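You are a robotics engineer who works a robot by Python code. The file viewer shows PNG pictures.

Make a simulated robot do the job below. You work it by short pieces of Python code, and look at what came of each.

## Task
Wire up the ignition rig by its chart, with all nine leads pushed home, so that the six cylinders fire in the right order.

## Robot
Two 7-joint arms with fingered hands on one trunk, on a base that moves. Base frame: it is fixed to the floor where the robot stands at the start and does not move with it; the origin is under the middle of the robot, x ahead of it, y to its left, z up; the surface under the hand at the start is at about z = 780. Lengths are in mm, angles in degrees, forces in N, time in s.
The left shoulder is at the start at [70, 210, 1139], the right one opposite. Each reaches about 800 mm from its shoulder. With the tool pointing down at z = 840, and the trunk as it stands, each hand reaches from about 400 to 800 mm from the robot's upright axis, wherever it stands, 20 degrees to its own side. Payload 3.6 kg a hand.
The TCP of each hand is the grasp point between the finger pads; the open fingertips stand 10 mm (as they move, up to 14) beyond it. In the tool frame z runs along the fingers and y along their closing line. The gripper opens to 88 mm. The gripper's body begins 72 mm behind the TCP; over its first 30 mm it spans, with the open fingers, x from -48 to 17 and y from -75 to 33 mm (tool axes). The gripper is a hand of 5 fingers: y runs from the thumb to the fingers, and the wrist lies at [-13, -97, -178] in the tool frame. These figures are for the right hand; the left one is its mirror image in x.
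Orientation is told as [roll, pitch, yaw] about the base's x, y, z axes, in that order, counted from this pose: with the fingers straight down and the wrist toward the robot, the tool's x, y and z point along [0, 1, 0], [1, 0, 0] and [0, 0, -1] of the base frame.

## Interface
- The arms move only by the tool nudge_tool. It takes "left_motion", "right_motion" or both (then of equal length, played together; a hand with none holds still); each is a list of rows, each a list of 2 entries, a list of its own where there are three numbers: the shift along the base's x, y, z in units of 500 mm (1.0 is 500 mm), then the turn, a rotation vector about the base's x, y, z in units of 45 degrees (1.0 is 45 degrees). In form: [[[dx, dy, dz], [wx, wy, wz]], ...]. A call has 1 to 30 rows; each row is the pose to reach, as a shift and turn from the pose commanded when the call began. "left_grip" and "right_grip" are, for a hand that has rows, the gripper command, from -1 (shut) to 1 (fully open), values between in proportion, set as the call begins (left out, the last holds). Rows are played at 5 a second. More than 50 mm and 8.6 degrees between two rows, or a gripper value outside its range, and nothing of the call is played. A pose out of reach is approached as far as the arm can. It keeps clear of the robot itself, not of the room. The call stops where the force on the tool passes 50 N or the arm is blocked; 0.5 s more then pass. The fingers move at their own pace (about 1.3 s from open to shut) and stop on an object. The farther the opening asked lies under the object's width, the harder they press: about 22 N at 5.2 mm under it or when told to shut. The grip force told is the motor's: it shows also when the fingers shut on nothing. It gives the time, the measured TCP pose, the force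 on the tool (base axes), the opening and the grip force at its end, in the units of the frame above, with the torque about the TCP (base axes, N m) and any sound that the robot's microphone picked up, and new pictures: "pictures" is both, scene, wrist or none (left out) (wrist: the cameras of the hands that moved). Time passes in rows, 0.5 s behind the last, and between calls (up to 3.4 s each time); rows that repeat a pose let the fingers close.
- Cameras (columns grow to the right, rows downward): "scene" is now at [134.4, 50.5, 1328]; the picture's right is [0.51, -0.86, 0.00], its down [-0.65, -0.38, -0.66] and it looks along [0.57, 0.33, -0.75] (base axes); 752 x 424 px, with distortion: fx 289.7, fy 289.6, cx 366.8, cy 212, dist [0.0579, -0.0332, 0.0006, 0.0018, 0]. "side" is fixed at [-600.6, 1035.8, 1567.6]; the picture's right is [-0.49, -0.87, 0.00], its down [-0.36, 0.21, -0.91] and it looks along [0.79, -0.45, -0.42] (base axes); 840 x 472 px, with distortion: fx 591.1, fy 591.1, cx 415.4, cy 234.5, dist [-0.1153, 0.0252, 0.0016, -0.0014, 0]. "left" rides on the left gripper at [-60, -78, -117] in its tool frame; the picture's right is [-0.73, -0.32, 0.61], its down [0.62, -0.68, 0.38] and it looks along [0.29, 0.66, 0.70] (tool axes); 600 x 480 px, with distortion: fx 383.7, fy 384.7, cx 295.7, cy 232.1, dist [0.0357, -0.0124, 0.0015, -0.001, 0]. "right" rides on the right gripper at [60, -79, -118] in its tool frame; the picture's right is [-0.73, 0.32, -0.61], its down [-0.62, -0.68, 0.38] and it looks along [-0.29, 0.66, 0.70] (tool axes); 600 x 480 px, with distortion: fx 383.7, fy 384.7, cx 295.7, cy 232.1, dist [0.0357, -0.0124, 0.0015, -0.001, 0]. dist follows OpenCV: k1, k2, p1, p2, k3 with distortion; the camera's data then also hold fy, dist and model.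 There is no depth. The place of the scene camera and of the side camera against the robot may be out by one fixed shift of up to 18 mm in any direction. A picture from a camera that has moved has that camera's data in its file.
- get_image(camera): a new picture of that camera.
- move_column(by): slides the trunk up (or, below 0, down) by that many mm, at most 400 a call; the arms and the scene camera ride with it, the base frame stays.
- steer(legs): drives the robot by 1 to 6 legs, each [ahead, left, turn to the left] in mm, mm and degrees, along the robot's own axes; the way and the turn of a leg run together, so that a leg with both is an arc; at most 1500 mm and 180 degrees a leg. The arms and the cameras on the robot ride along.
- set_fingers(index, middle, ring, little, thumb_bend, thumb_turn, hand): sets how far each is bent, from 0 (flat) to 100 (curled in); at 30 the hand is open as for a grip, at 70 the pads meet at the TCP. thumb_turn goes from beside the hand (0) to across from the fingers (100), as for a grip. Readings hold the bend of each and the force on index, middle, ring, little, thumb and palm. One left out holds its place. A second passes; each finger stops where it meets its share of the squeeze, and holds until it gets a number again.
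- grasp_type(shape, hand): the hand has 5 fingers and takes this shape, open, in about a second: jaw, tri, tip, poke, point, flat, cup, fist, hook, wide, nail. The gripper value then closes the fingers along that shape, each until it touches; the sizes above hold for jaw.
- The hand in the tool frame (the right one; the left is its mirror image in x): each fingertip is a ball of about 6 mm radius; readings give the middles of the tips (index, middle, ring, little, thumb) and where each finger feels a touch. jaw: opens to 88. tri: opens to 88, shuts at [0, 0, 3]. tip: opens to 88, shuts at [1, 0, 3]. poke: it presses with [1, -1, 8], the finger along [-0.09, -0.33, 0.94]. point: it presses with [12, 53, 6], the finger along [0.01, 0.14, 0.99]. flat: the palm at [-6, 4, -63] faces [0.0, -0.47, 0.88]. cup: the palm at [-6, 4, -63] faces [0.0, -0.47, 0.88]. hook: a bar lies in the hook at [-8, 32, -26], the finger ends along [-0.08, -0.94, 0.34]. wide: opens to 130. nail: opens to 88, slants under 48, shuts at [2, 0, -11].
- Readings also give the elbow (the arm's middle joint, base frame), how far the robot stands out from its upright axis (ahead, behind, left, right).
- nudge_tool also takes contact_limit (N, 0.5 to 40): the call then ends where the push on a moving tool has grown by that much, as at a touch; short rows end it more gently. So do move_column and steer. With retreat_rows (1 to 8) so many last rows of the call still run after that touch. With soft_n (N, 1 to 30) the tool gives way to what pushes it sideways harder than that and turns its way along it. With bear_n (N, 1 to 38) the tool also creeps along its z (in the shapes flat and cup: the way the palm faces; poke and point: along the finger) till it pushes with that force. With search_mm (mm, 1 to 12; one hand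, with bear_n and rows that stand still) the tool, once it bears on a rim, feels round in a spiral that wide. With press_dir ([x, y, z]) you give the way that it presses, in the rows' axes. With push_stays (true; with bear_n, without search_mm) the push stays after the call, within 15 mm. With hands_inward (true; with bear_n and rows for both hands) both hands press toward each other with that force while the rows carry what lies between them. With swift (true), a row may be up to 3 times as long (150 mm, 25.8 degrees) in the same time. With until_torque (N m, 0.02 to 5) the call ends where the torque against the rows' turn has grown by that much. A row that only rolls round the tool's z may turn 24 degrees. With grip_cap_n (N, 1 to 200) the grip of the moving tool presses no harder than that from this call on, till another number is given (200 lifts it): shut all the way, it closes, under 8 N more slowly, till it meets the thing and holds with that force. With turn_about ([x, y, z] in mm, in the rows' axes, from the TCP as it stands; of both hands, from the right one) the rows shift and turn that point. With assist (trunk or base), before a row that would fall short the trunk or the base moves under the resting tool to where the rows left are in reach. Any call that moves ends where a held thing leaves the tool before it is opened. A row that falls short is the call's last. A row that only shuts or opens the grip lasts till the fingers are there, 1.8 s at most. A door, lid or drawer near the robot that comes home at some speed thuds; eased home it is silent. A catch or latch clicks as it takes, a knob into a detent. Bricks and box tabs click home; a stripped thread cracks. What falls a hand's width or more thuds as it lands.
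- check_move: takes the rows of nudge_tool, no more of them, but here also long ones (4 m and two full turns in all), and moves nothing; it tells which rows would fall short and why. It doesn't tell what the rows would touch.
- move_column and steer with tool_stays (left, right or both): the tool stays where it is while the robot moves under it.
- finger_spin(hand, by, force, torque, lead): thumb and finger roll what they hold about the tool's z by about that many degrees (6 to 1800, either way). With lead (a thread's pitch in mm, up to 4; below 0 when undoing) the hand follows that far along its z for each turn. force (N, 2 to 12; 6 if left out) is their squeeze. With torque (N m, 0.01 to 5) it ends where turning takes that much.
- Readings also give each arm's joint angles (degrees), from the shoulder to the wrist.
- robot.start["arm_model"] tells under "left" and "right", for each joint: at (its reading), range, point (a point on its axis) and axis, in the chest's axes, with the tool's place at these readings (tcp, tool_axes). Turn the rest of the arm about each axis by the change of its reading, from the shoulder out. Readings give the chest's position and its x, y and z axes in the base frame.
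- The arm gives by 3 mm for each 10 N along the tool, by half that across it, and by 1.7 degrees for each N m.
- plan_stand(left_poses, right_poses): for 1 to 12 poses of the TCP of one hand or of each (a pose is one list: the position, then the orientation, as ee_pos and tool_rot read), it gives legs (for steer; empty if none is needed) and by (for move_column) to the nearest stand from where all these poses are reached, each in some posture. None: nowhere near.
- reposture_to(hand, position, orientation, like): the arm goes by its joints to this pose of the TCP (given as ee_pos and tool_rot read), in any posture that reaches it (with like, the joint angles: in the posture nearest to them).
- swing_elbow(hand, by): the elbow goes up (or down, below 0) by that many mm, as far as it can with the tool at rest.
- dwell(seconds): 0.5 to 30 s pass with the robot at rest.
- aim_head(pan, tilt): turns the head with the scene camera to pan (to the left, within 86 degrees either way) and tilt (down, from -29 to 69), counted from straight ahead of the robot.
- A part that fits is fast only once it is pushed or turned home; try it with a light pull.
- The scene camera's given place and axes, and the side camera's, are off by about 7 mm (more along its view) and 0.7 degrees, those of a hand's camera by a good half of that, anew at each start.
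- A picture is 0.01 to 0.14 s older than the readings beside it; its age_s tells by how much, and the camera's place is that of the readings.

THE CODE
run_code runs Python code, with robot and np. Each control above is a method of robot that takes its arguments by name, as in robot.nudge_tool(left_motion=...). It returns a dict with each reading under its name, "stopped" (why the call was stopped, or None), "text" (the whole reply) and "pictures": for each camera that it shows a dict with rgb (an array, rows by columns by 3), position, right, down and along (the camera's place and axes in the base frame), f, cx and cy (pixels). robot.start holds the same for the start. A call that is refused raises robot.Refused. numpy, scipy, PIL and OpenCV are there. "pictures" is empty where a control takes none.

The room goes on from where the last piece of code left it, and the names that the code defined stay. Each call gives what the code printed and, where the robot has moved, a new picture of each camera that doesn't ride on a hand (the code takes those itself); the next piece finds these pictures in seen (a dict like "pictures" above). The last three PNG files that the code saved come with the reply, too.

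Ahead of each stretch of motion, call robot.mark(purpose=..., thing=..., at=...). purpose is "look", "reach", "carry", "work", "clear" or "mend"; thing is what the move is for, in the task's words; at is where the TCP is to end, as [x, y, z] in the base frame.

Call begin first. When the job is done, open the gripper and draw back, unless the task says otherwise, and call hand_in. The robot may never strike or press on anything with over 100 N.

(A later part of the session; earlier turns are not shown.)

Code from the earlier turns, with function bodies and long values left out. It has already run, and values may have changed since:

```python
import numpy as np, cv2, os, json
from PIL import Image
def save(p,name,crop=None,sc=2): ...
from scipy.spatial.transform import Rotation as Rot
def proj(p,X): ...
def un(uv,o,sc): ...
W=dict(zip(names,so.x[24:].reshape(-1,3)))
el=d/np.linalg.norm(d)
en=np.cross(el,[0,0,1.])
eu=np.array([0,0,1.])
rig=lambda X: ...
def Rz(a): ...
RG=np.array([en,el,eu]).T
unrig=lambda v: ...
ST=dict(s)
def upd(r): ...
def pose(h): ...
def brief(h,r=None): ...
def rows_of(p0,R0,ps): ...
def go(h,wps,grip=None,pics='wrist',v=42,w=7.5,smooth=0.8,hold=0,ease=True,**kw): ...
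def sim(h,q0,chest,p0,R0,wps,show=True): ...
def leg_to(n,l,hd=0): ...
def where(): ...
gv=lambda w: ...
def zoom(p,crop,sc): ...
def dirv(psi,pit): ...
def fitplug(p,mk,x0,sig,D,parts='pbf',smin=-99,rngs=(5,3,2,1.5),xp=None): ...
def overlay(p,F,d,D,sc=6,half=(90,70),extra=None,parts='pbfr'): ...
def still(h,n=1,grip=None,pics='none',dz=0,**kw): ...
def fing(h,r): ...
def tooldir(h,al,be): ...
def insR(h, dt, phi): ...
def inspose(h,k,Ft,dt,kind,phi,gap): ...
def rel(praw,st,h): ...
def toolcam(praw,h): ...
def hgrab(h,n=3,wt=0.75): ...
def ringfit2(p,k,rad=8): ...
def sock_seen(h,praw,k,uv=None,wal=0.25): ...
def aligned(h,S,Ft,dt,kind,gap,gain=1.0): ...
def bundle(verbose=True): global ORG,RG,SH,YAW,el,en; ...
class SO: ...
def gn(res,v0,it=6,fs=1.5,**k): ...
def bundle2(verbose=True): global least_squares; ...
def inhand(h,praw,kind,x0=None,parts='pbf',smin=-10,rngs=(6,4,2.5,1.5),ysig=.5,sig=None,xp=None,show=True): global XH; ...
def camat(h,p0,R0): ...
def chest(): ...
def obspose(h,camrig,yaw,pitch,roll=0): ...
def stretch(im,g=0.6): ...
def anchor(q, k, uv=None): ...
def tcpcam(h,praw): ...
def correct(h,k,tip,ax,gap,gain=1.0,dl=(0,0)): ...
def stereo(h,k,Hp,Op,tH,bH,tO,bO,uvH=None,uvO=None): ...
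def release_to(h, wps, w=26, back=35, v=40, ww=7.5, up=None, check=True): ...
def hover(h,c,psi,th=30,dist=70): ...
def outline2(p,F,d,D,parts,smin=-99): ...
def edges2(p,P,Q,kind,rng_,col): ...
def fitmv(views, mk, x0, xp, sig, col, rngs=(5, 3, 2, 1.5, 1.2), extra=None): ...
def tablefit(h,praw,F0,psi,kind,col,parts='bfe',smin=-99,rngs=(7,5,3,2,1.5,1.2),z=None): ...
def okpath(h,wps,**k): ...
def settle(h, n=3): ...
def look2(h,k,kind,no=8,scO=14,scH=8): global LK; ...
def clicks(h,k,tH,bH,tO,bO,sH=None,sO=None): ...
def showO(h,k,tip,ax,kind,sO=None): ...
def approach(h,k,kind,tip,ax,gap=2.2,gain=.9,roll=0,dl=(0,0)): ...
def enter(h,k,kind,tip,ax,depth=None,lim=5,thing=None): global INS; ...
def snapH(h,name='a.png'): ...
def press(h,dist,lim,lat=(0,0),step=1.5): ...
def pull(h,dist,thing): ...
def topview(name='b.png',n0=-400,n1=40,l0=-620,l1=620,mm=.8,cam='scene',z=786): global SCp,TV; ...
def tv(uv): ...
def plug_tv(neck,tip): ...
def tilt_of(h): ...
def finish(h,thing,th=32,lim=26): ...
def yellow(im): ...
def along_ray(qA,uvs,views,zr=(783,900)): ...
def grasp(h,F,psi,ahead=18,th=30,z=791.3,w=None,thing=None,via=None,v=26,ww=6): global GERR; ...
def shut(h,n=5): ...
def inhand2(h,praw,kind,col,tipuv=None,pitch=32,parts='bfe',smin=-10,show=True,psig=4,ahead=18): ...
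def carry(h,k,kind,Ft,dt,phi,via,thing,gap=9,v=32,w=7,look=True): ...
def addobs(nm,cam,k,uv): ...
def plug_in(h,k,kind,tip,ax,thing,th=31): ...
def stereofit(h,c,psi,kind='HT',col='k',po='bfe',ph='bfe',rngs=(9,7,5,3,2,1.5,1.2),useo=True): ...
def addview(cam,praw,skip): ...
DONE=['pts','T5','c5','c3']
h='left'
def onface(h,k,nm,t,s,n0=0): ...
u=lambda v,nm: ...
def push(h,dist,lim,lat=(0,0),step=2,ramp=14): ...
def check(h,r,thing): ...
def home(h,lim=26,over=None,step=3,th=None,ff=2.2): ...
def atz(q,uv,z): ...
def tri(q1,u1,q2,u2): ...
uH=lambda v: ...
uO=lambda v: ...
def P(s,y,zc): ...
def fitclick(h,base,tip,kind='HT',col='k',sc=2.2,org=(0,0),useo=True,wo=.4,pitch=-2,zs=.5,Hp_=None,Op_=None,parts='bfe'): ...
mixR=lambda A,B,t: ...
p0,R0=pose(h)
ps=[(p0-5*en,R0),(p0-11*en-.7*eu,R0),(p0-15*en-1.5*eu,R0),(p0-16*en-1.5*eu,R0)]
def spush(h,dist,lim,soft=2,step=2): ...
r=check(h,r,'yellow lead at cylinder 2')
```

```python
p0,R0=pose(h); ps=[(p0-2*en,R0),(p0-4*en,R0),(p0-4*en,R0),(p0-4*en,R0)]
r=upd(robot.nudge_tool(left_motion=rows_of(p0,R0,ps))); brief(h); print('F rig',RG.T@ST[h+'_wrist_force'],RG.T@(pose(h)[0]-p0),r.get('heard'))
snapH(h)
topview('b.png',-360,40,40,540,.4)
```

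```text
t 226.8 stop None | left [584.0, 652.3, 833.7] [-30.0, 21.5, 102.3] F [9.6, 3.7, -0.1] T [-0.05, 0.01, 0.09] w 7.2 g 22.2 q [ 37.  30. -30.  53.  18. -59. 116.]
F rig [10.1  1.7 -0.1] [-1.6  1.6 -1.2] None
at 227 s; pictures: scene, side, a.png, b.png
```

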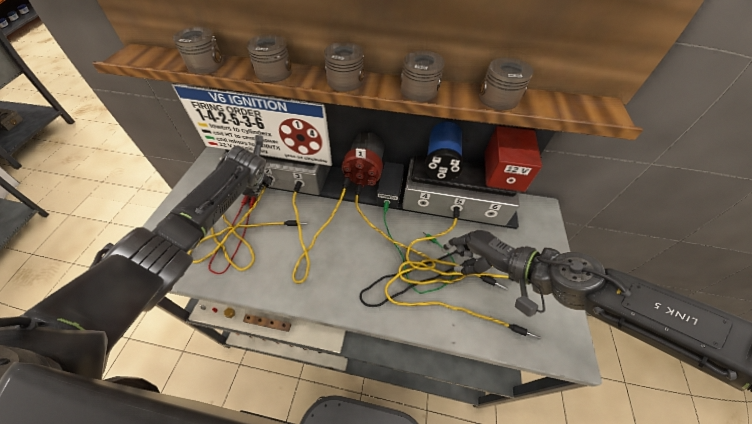

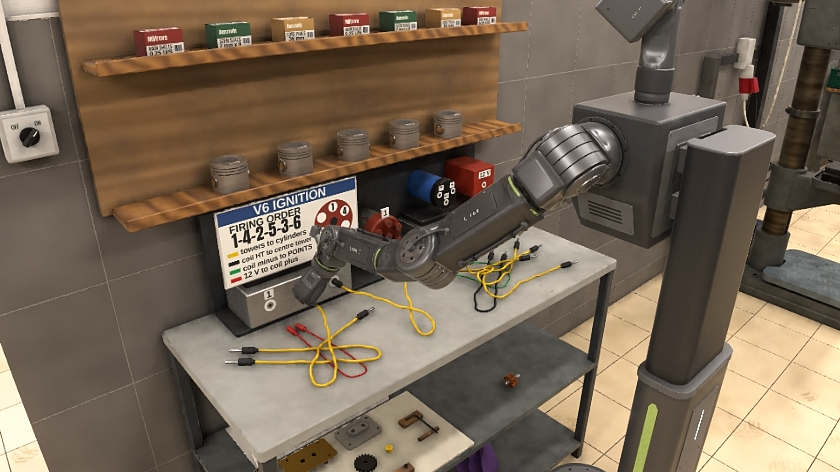

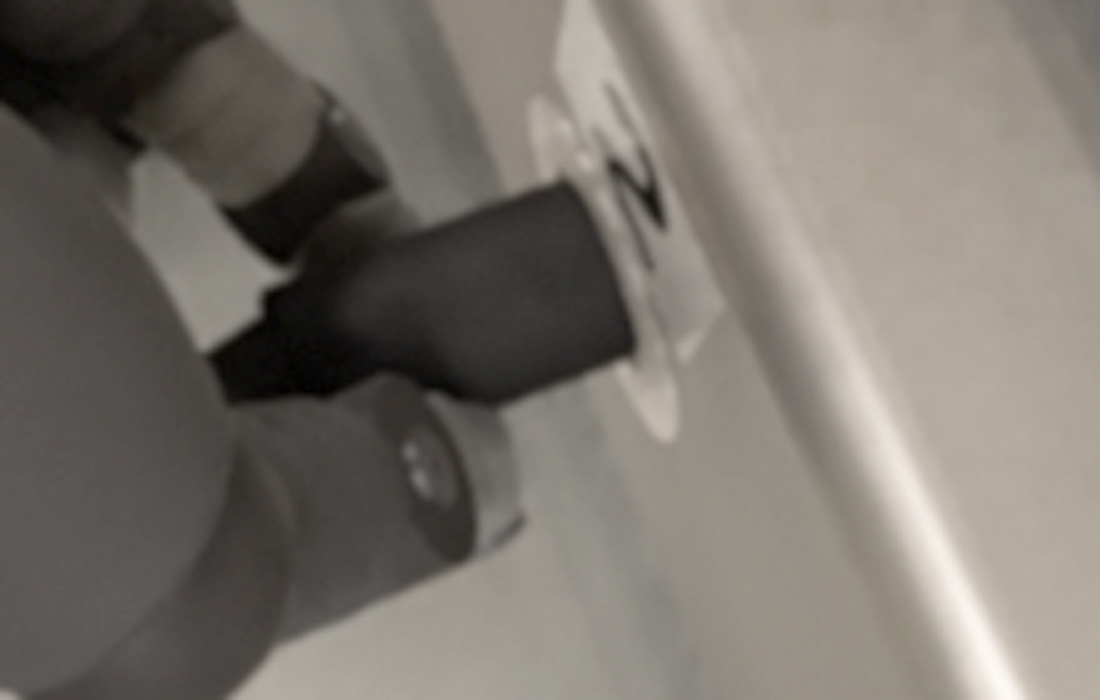

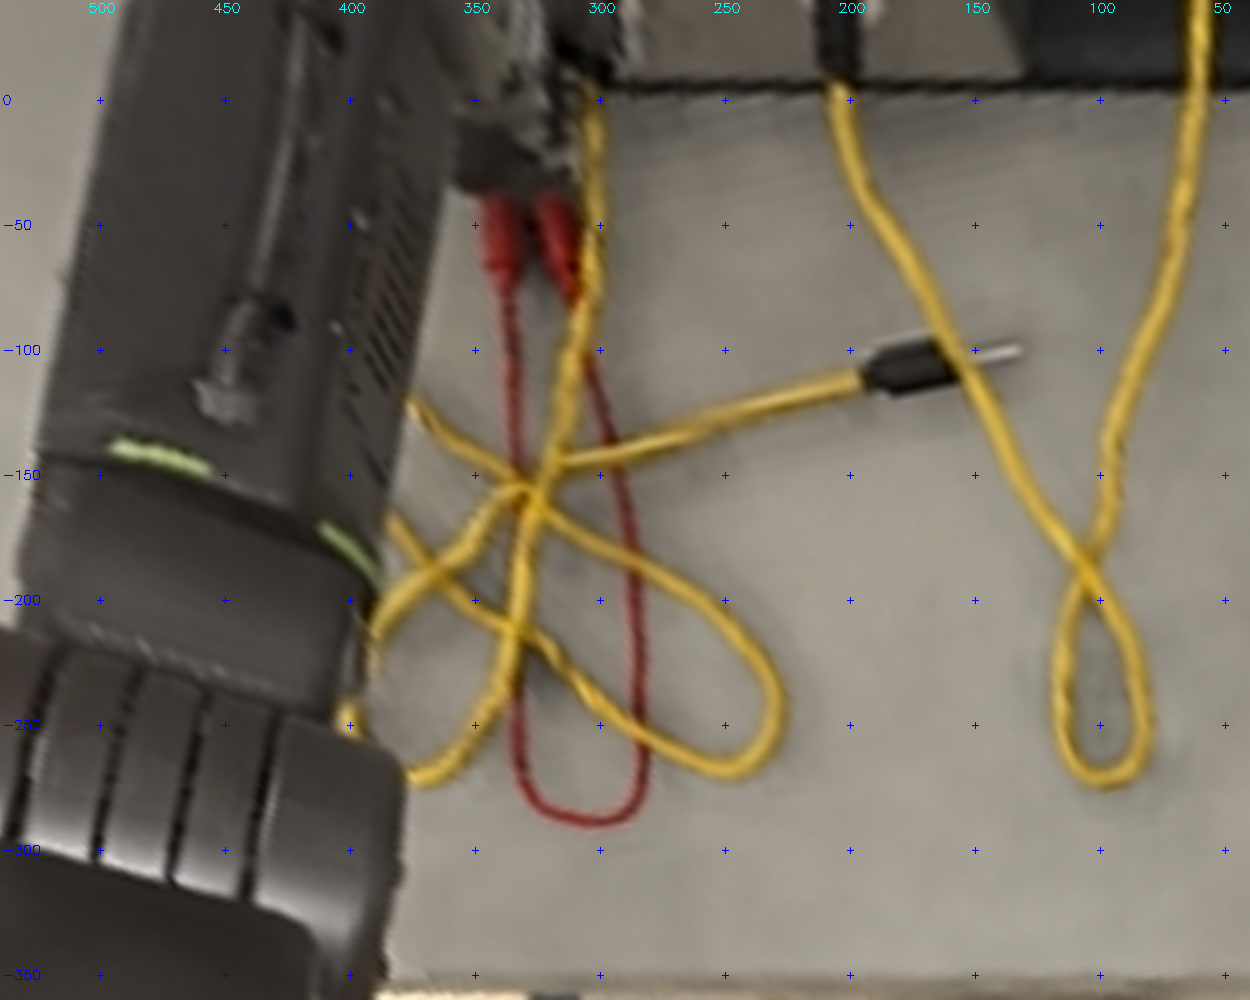

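```python
DONE.append('c2')
def check(h,r,thing):
    if r.get('heard') and 'snap' in r['heard']:
        Fn=-(RG.T@ST[h+'_wrist_force'])[0]; r=pull(h,0.6*max(Fn,0)+(2.5 if INS['kind']=='HT' else 1.5),thing)
    snapH(h); return r
c,psi=plug_tv((862,380),(1022,350))
ph,Rh=hover(h,c,psi,dist=66)
p0,R0=pose(h); print(rig(p0),rig(ph))
wps=[(p0-R0[:,2]*35-45*en-15*el+12*eu,mixR(R0,Rh,.3)),(ph+[0,0,22],mixR(R0,Rh,.9)),(ph,Rh)]
robot.mark(purpose='reach',thing='other plug of the yellow lead of cylinder 2',at=ph.tolist())
r=release_to(h,wps,w=28)
Hp=settle(h); Op=hgrab('right',6); save(Hp['rgb'],'a.png',sc=2.2)
cO=proj(tcpcam('right',Op),c)[0]; x0=int(max(0,cO[0]-80)); y0=int(cO[1]-55)
Image.fromarray(stretch(zoom(Op,(x0,y0,x0+160,y0+100),8),.7)).save('b.png')
```

```text
plug rig [-107.9  173.6  788. ] psi rig -79 len 65
[-18.5 270.2 833.7] [-114.   206.   845.2]
t 232.7 stop None | left [498.1, 570.1, 848.8] [-30.2, 0.1, 22.2] F [-0.9, -0.1, -0.5] T [0.01, -0.01, -0.02] w 26.0 g 0.2 q [ 26.  58. -51.  79.  79. -22.  24.]
at 233 s; pictures: scene, side, a.png, b.png
```

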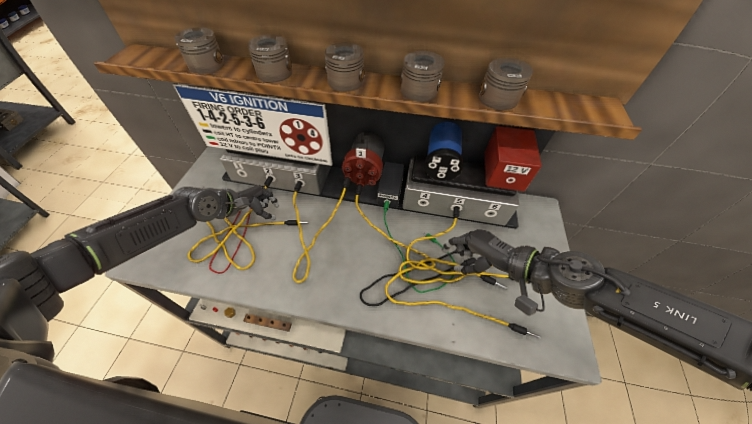

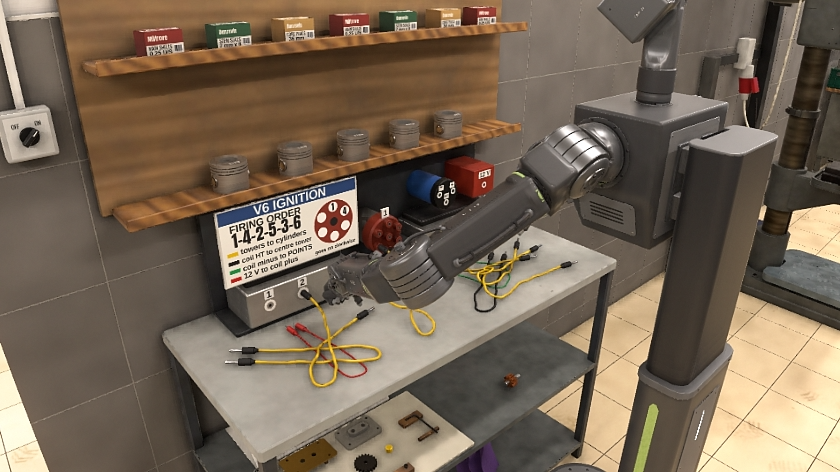

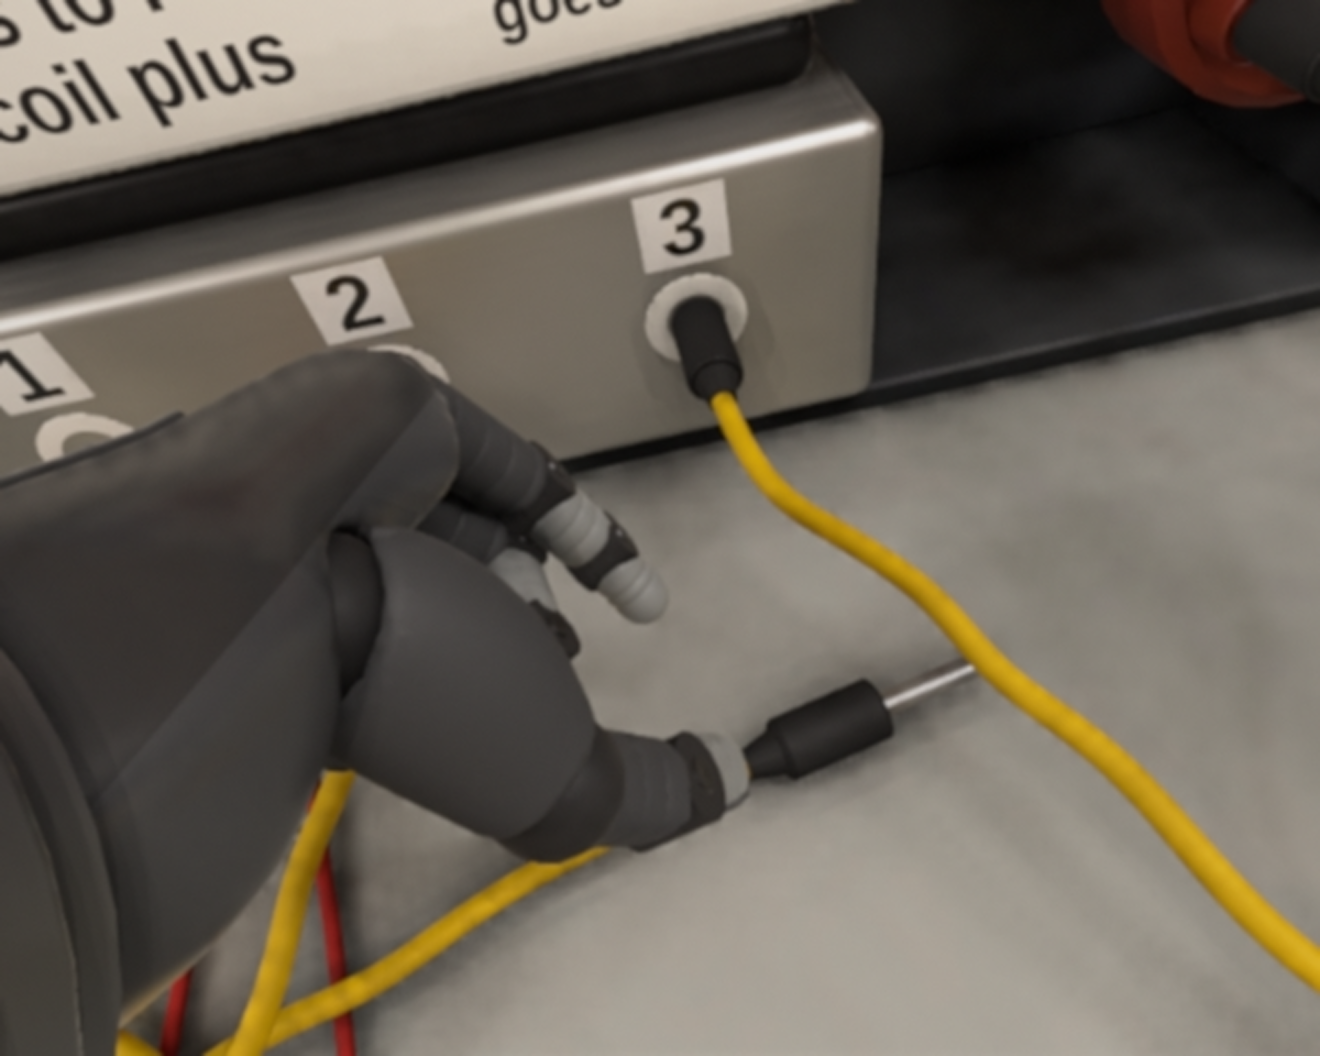

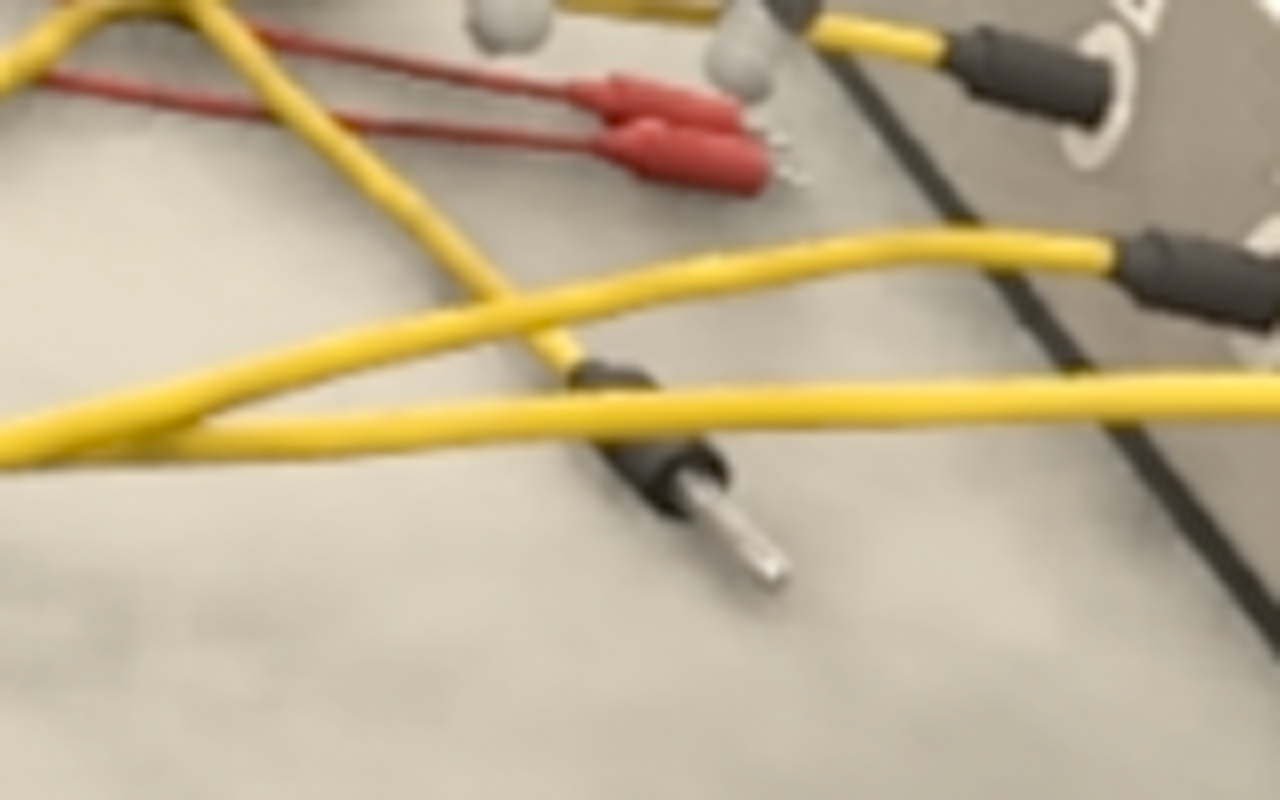

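```python
x=fitclick(h,(884,707),(985,662),pitch=-2,useo=False,zs=.2)
F,psi=x[:3],x[3]
tg=grasp(h,F,psi,ahead=19,th=33,z=790.8,thing='other plug of the yellow lead of cylinder 2')
```

```text
plug front [-105.8  158.6  787.4] psi rig -78.6 pitch 2.4 rms 0.23
t 234.3 stop None | left [512.1, 545.0, 789.6] [-33.1, 0.0, 22.6] F [-0.5, 0.4, 2.2] T [-0.03, 0.0, -0.02] w 26.3 g 0.0 q [ 25.  47. -49.  66.  90. -18.   8.]
tips [-0.1, 20.5, 4.1] [-0.1, -20.7, 3.0] ff [0.0, 0.1, 0.0, 0.0, 1.7, 0.0] touch [None, None, None, None, [4.8, -22.9, 10.0]] []
err [ 0.3 -0.3  1.2]
at 234 s; pictures: scene, side, a.png
```

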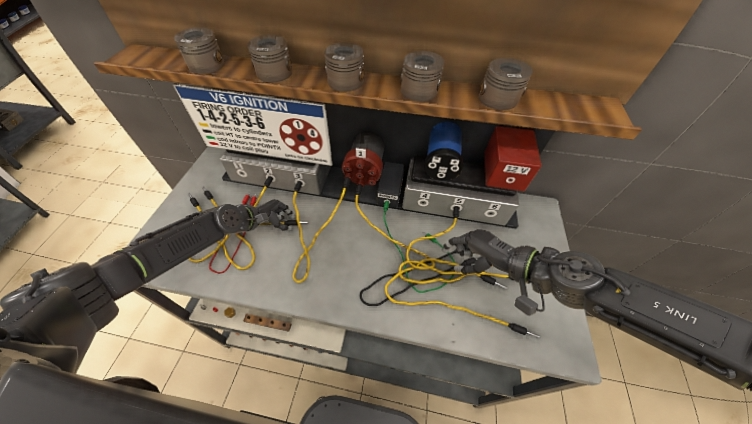

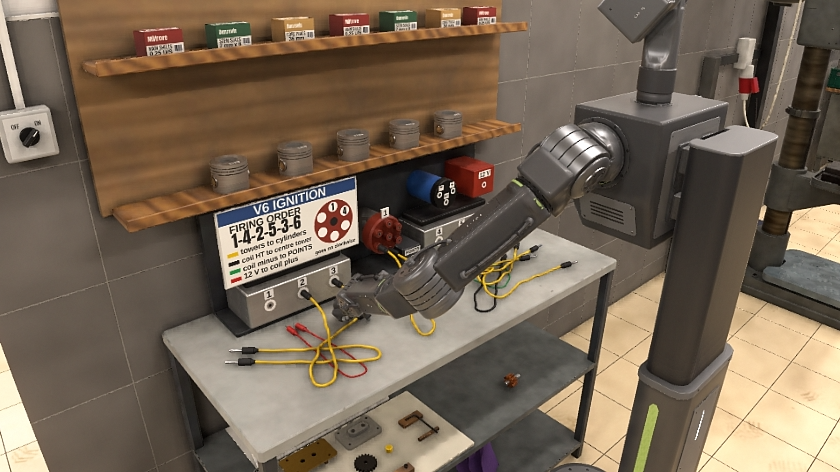

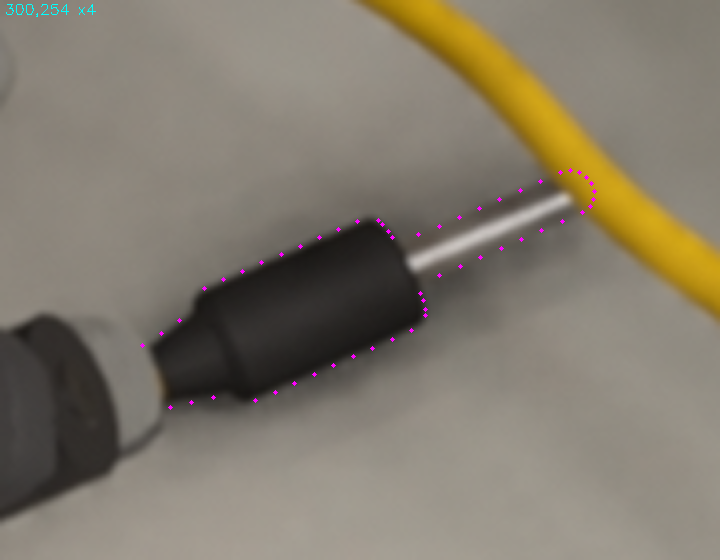

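```python
GERR=np.array([0,0,.8]); shut(h,4)
Ft,dt,im=inhand2(h,settle(h),'HT','k',psig=2,ahead=19,pitch=33); Image.fromarray(im).save('a.png')
```

```text
t 236.0 stop None | left [512.0, 545.0, 789.5] [-33.1, 0.0, 22.6] F [0.1, -0.2, 0.3] T [0.01, 0.0, 0.01] w 8.4 g 10.3 q [ 25.  47. -49.  66.  89. -18.   8.]
tips [-2.4, 8.7, 4.1] [0.1, -12.1, 2.3] ff [9.5, 0.0, 0.1, 0.0, 9.6, 0.0] touch [[-2.3, 5.3, 3.9], None, None, None, [0.2, -8.5, 2.3]] []
in hand: ahead,y,up,pitch,yaw [19.9 -0.3 -2.  34.9 -3.2] score 24.1 rms 0.13 sd [0.2 0.4 0.7 1.6 1.2] tip [-40.2  -3.1  32.8]
at 236 s; pictures: scene, side, a.png
```

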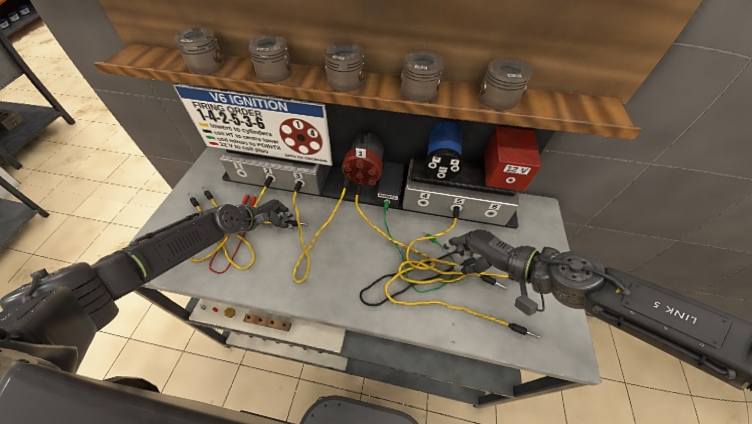

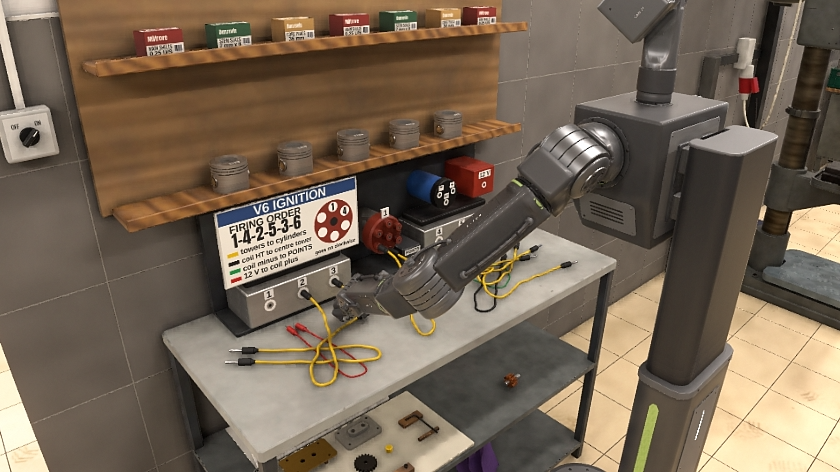

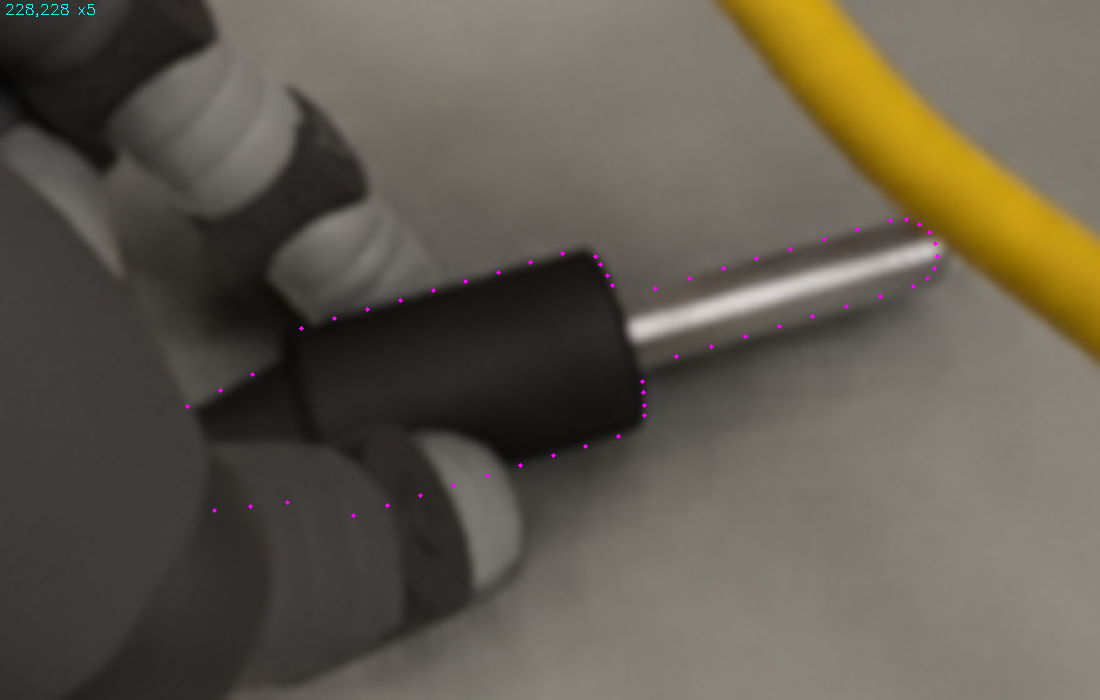

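```python
dt=tooldir(h,31,-3)
cp_,cR_=chest(); q0=ST['left_joint angles']; p0,R0=pose(h); where()
pp,Ri=inspose(h,'T2',Ft,dt,'HT',10,9); print(rig(pp))
d=dirv(psi,0)
w1=[(p0-22*d+[0,0,22],R0),(p0-30*d+[0,0,65],mixR(R0,Ri,.15)),(unrig([-135,190,915]),mixR(R0,Ri,.45))]
q1=sim(h,q0,(cp_,cR_),p0,R0,w1)
for dl in (-225,-260):
    print(dl); sh=dl*el
    q2=sim(h,q1,(cp_+sh,cR_),w1[-1][0]+sh,w1[-1][1],[(pp-30*en+8*eu,Ri),(pp,Ri),(pp+50*en,Ri)])
print(okpath(h,w1,v=30,w=7))
```

```text
robot rig [-664.1 -124.  1277.4] hd 0.3
[-60.6 -31.6 891. ]
[-114.9  201.1  811.5] err 0.0 worst 0.0 margin 58 [ 22.  49. -42.  68.  90. -23.   5.] elbow [ 170.  427. -192.]
[-116.5  208.9  854.5] err 0.0 worst 0.0 margin 58 [ 20.  56. -42.  82.  60. -23.  47.] elbow [ 153.  452. -168.]
[-135.  190.  915.] err 0.0 worst 0.0 margin 26 [  6.  49. -20. 107.  20. -55.  94.] elbow [ 116.  435. -202.]
-225
[-90.6 -31.6 899. ] err 0.0 worst 0.0 margin 7 [ 20. -11.  18.  91. -38. -74.  87.] elbow [ 199.  160. -274.]
[-60.6 -31.6 891. ] err 0.0 worst 0.0 margin 9 [ 25.  -9.  18.  82. -38. -72.  90.] elbow [ 223.  169. -263.]
[-10.6 -31.6 891. ] err 0.0 worst 0.0 margin 13 [ 35.  -6.  18.  65. -40. -68.  96.] elbow [ 267.  183. -233.]
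-260
[-90.6 -31.6 899. ] err 0.0 worst 0.0 margin 7 [ 21.  -7.  21.  90. -34. -74.  84.] elbow [ 204.  181. -275.]
[-60.6 -31.6 891. ] err 0.0 worst 0.0 margin 11 [ 26.  -7.  22.  80. -36. -70.  87.] elbow [ 229.  184. -261.]
[-10.6 -31.6 891. ] err 0.0 worst 0.0 margin 16 [ 36.  -4.  22.  64. -39. -65.  92.] elbow [ 272.  198. -230.]
(8, 'every row is in reach')
at 236 s; pictures: scene, side
```

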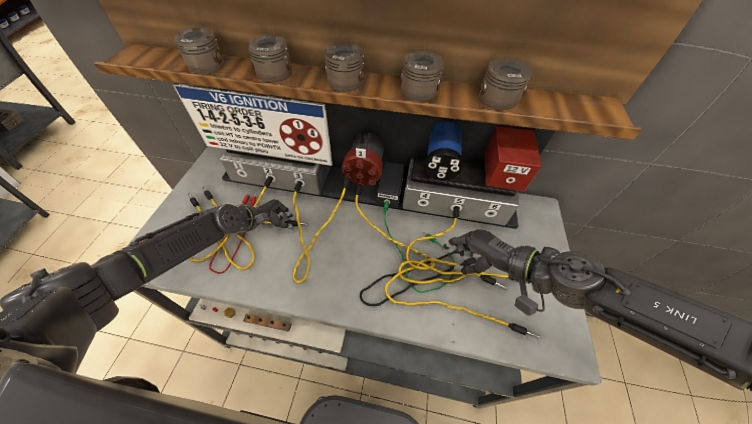

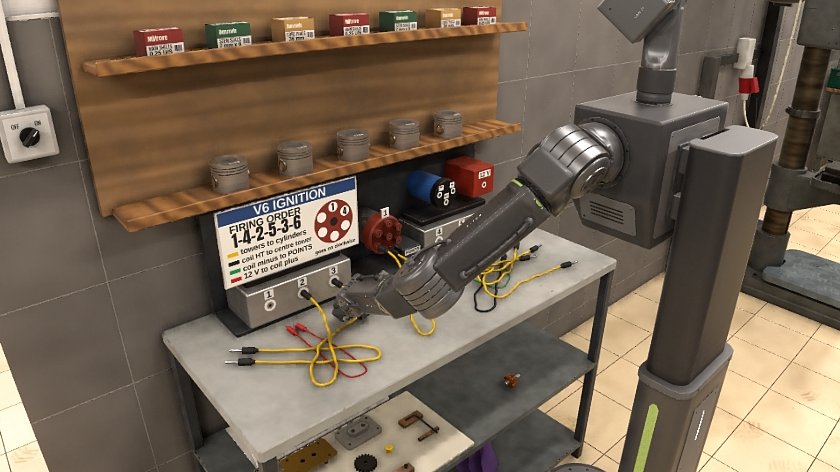

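```python
w1=[(p0-22*d+[0,0,22],R0),(p0-32*d+[0,0,65],mixR(R0,Ri,.15)),(unrig([-135,222,918]),mixR(R0,Ri,.45))]
robot.mark(purpose='carry',thing='yellow lead of cylinder 2 to the lower right tower',at=pp.tolist())
r=go(h,w1,v=30,w=7,pics='none'); fing(h,r)
r=upd(robot.steer(legs=[leg_to(-665,-380,0)])); print(r['stopped']); where(); brief(h); fing(h,r); print(rig(pose(h)[0]))
Hp=settle(h); save(Hp['rgb'],'a.png',sc=2)
```

```text
t 238.2 stop None | left [480.3, 580.0, 919.3] [-33.8, 4.6, 58.4] F [-0.3, 0.5, -0.2] T [0.01, -0.01, 0.02] w 9.0 g 10.0 q [  8.  58. -25. 105.  24. -50.  98.]
tips [-0.3, 10.3, 4.1] [-2.4, -11.6, 2.3] ff [9.8, 0.0, 0.1, 0.1, 9.7, 0.0] touch [[-1.4, 5.1, 2.9], None, None, None, [-1.6, -8.3, 1.2]] []
None
robot rig [-667.2 -381.8 1278.3] hd -0.1
t 240.7 stop None | left [534.5, 324.2, 918.5] [-33.6, 4.5, 58.2] F [-0.2, -0.6, -0.2] T [0.03, -0.03, -0.03] w 9.7 g 9.7 q [  8.  58. -25. 105.  24. -50.  98.]
tips [-1.5, 9.2, 3.8] [-0.5, -13.2, 2.5] ff [9.2, 0.0, 0.0, 0.1, 9.2, 0.0] touch [[-0.7, 6.4, 3.2], None, None, None, [-1.6, -9.3, 1.7]] []
[-132.7  -41.3  918.5]
at 242 s; pictures: scene, side, a.png
```

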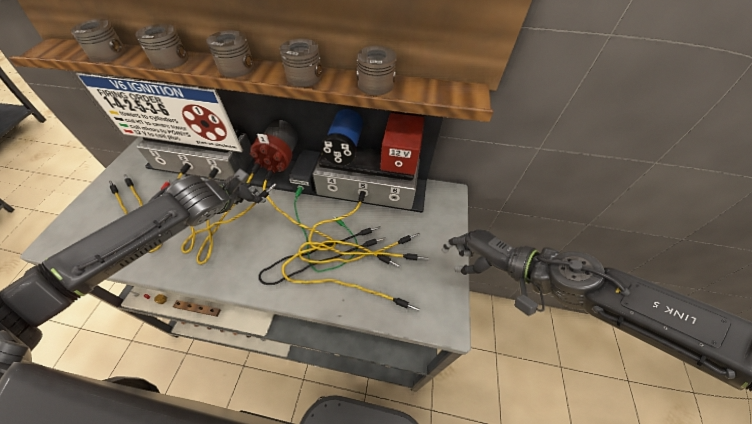

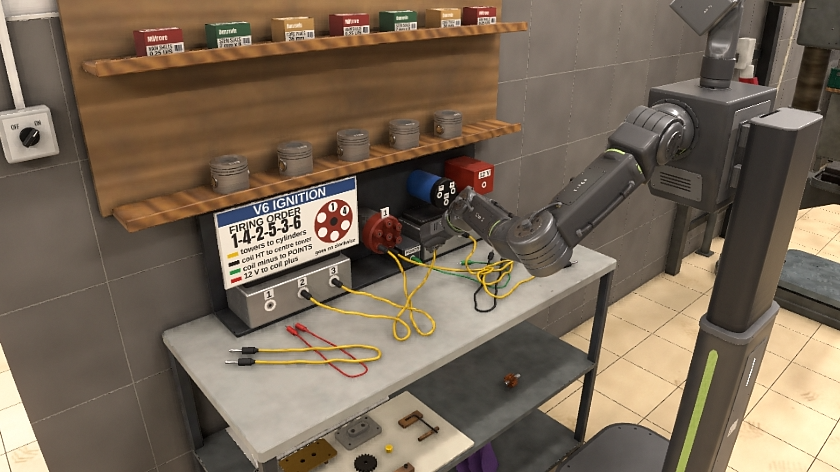

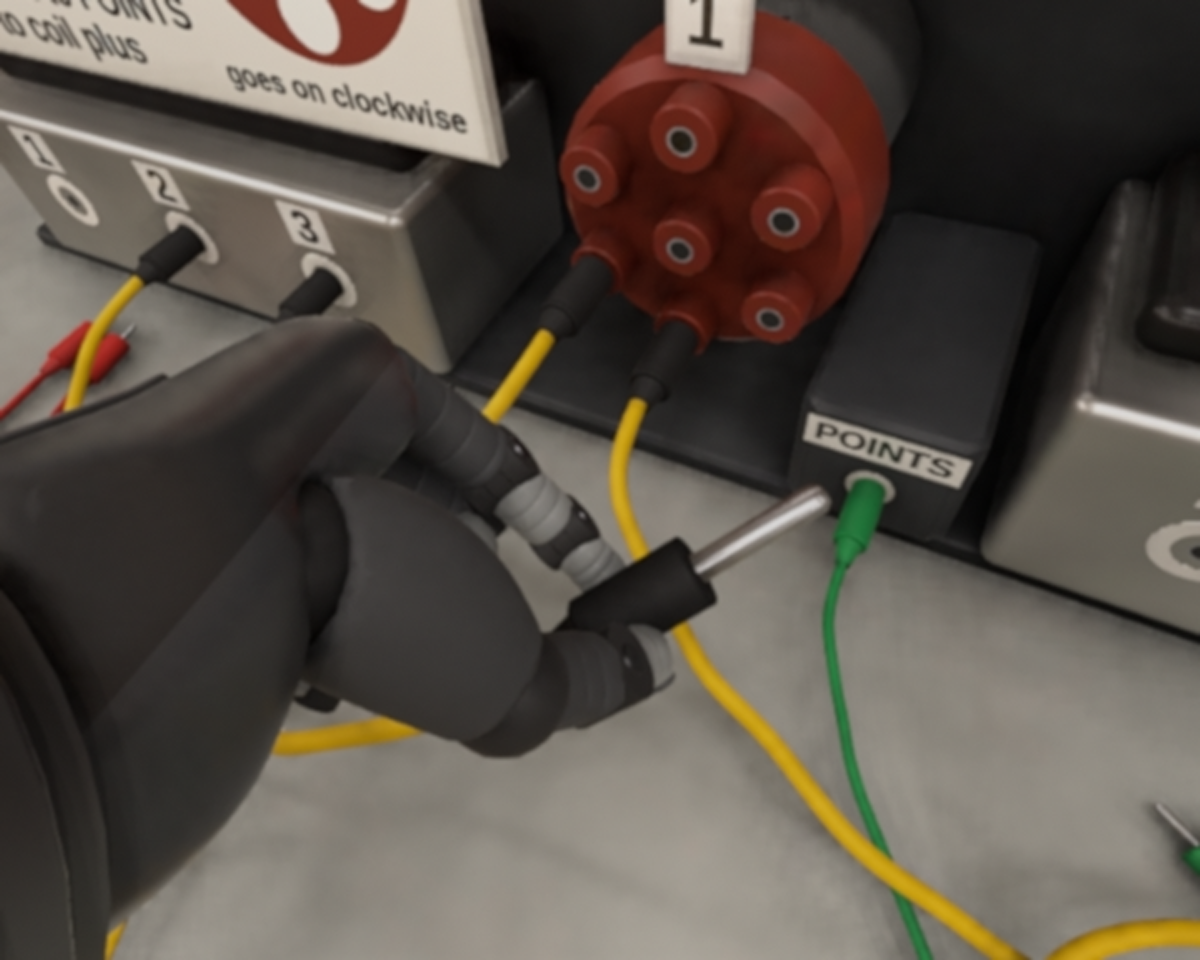

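```python
Op=hgrab('right',6); qO=tcpcam('right',Op); p0,R0=pose(h); cO=proj(qO,p0)[0]; x0=int(max(0,cO[0]-50)); y0=int(cO[1]-45)
Image.fromarray(stretch(zoom(Op,(x0,y0,x0+120,y0+80),10),.7)).save('b.png')
Ft2,dt2,im=inhand2(h,Hp,'HT','k',tipuv=un((830,497),(0,0),2),psig=15,ahead=20,pitch=20); Image.fromarray(im).save('a.png')
print((proj(qO,p0+R0@(Ft2+30*dt2))[0]-[x0,y0])*10,(proj(qO,p0+R0@(Ft2-40*dt2))[0]-[x0,y0])*10)
save(Op['rgb'],'c.png',sc=2)
```

```text
in hand: ahead,y,up,pitch,yaw [20.4  0.2 -3.1 14.3 -0.4] score 27.6 rms 0.32 sd [0.3 0.5 0.8 2.1 1.2] tip [-48.6  -0.2  18. ]
[897.1 557.4] [364.5 480.9]
at 247 s; pictures: b.png, a.png, c.png
```

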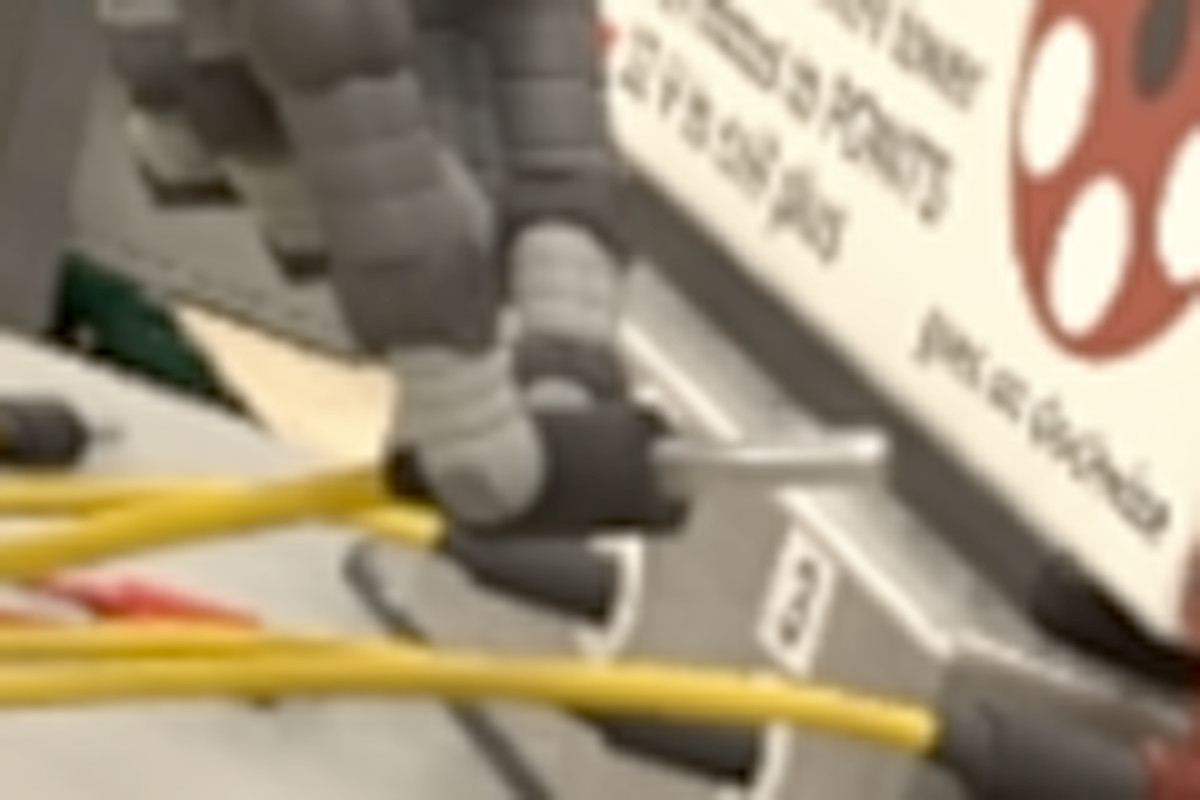

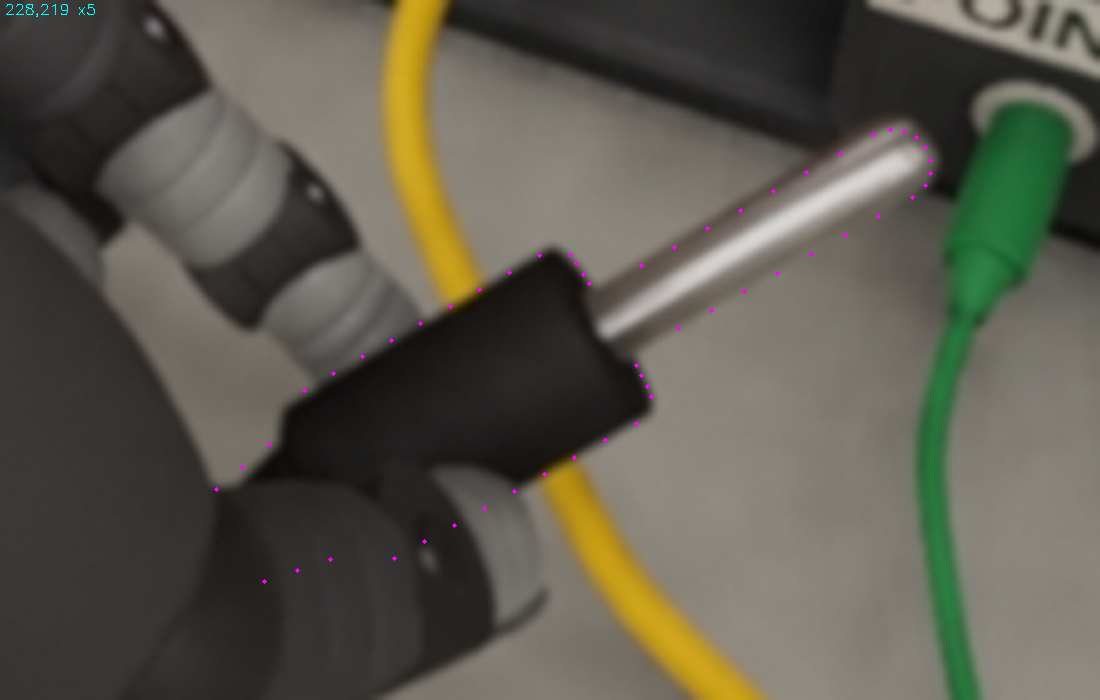

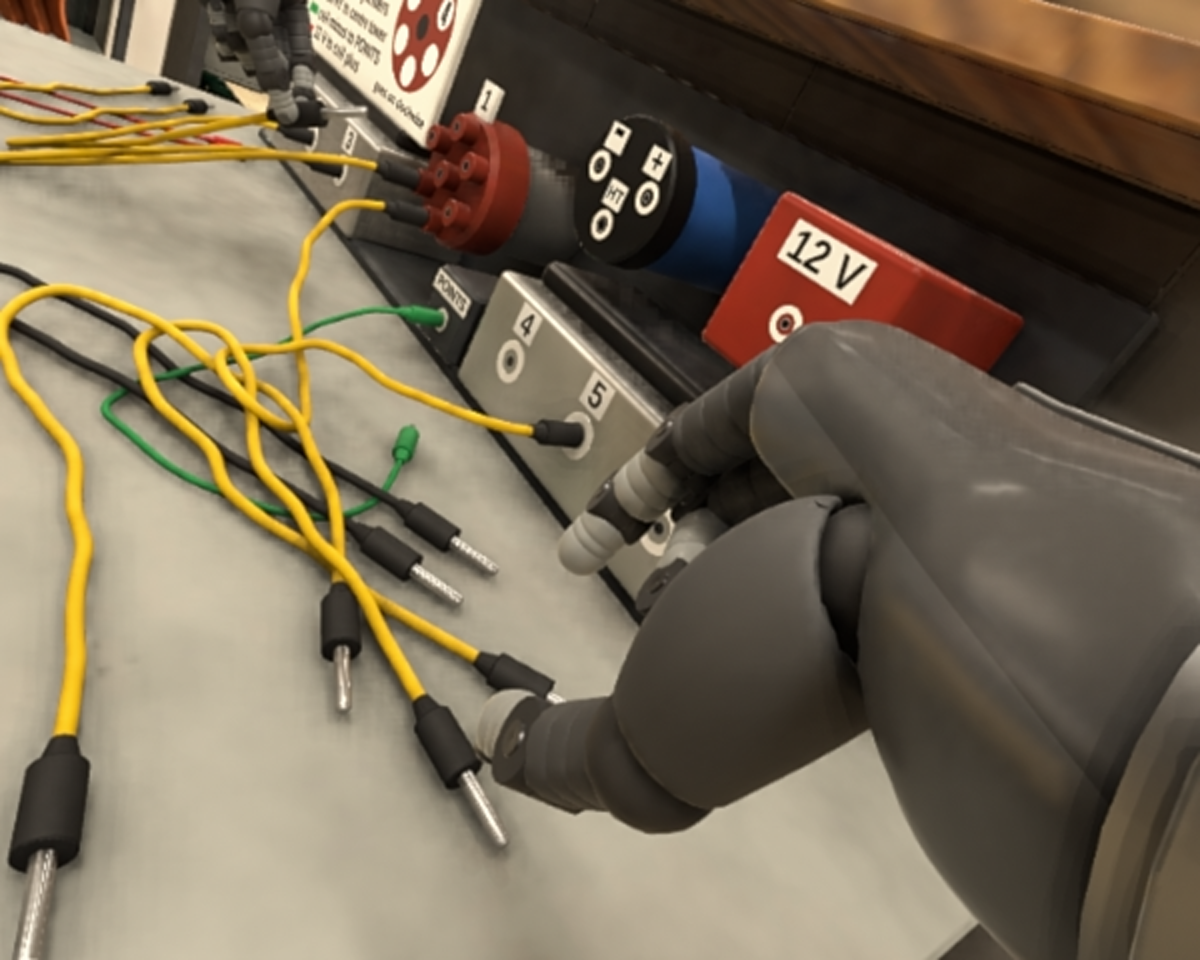

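```python
tip,ax=stereo(h,'T2',Hp,Op,un((829,496),(0,0),2),un((700,568),(0,0),2),un((885,455),(x0,y0),10),un((385,482),(x0,y0),10),un((770,318),(0,0),2),un((449,214),(0,0),2))
print(np.degrees(np.arcsin(ax[2])))
Image.fromarray(stretch(zoom(Op,(180,40,280,130),10),.6)).save('b.png')
```

```text
anchor shifts [-0.2  1.7  0.3] [-2.4  1.4  0.1] | tip-socket [-104.   -42.2   56.5] axis l,z [-37.2  27.8] obs px resid [ 0.4 -0. ]
tool tip [-50.5  -7.7   5.9] pitch 4.9 yaw -6.2
28.97856330035529
at 247 s; pictures: b.png
```

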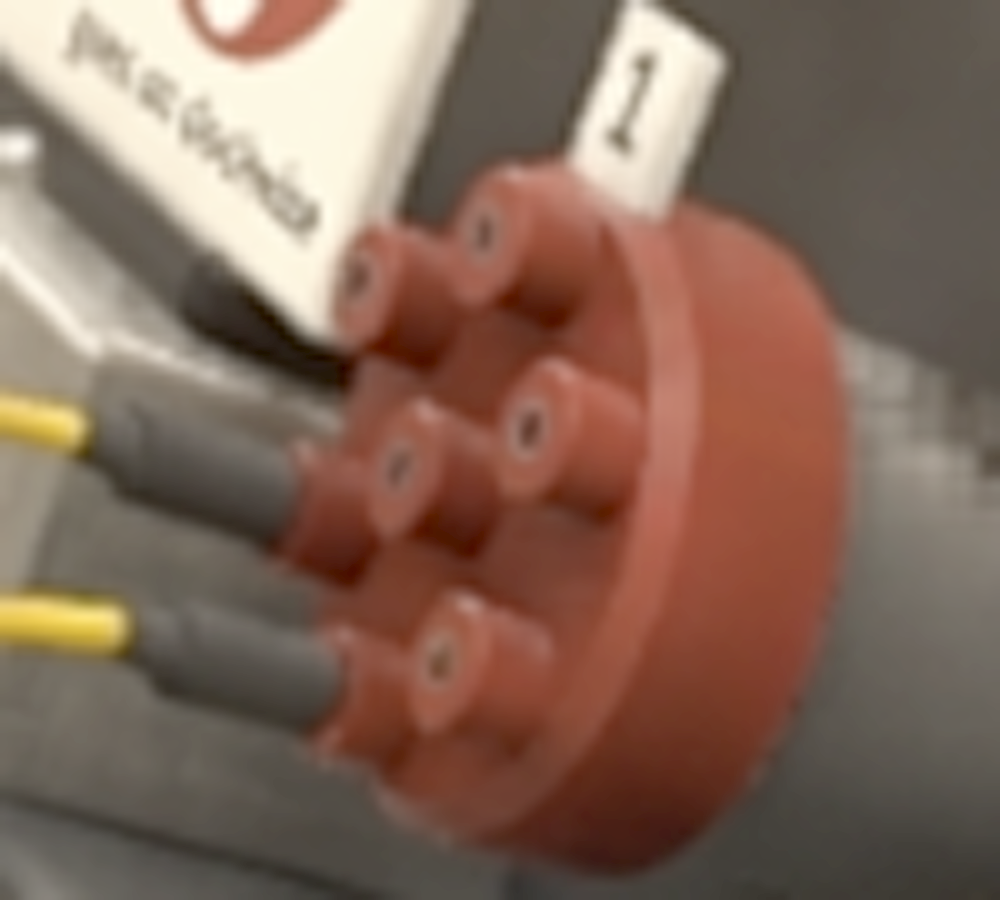

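```python
p0,R0=pose(h); tt=np.array([-50.5,-7.7,5.9]); dt=tooldir(h,4.9,-6.2)
Ri=insR(h,tooldir(h,21,-6.2),10); pp=W['T2']-13*en-Ri@tt; print(rig(pp),RG.T@(Ri@dt)*57.3)
wps=[(pp-32*en+14*eu-4*el,mixR(R0,Ri,.8)),(pp-12*en+2*eu,Ri),(pp,Ri)]
Rf=insR(h,tooldir(h,31,-6.2),10)
print(okpath(h,wps+[(pp+20*en+15*eu,Ri),(pp+55*en+15*eu,Rf)],v=24,w=7))
robot.mark(purpose='carry',thing='yellow lead of cylinder 2 to the lower right tower',at=pp.tolist())
r=go(h,wps,v=24,w=7,hold=1,pics='none'); fing(h,r); _=look2(h,'T2','HT')
```

```text
[-62.8 -32.7 873. ] [55.1  2.5 15.6]
(12, 'every row is in reach')
t 253.4 stop None | left [600.1, 346.8, 875.2] [-20.1, 10.0, 107.5] F [0.7, 0.3, 0.1] T [0.01, 0.0, -0.06] w 9.3 g 9.6 q [ 54.  42. -72.  72.  34. -80. 142.]
tips [-1.6, 8.5, 2.8] [-1.4, -12.5, 2.7] ff [10.3, 0.1, 0.0, 0.0, 9.9, 0.1] touch [[0.1, 5.3, 3.1], None, None, None, [-1.3, -9.4, 1.6]] []
at 254 s; pictures: scene, side, H.png, O.png
```

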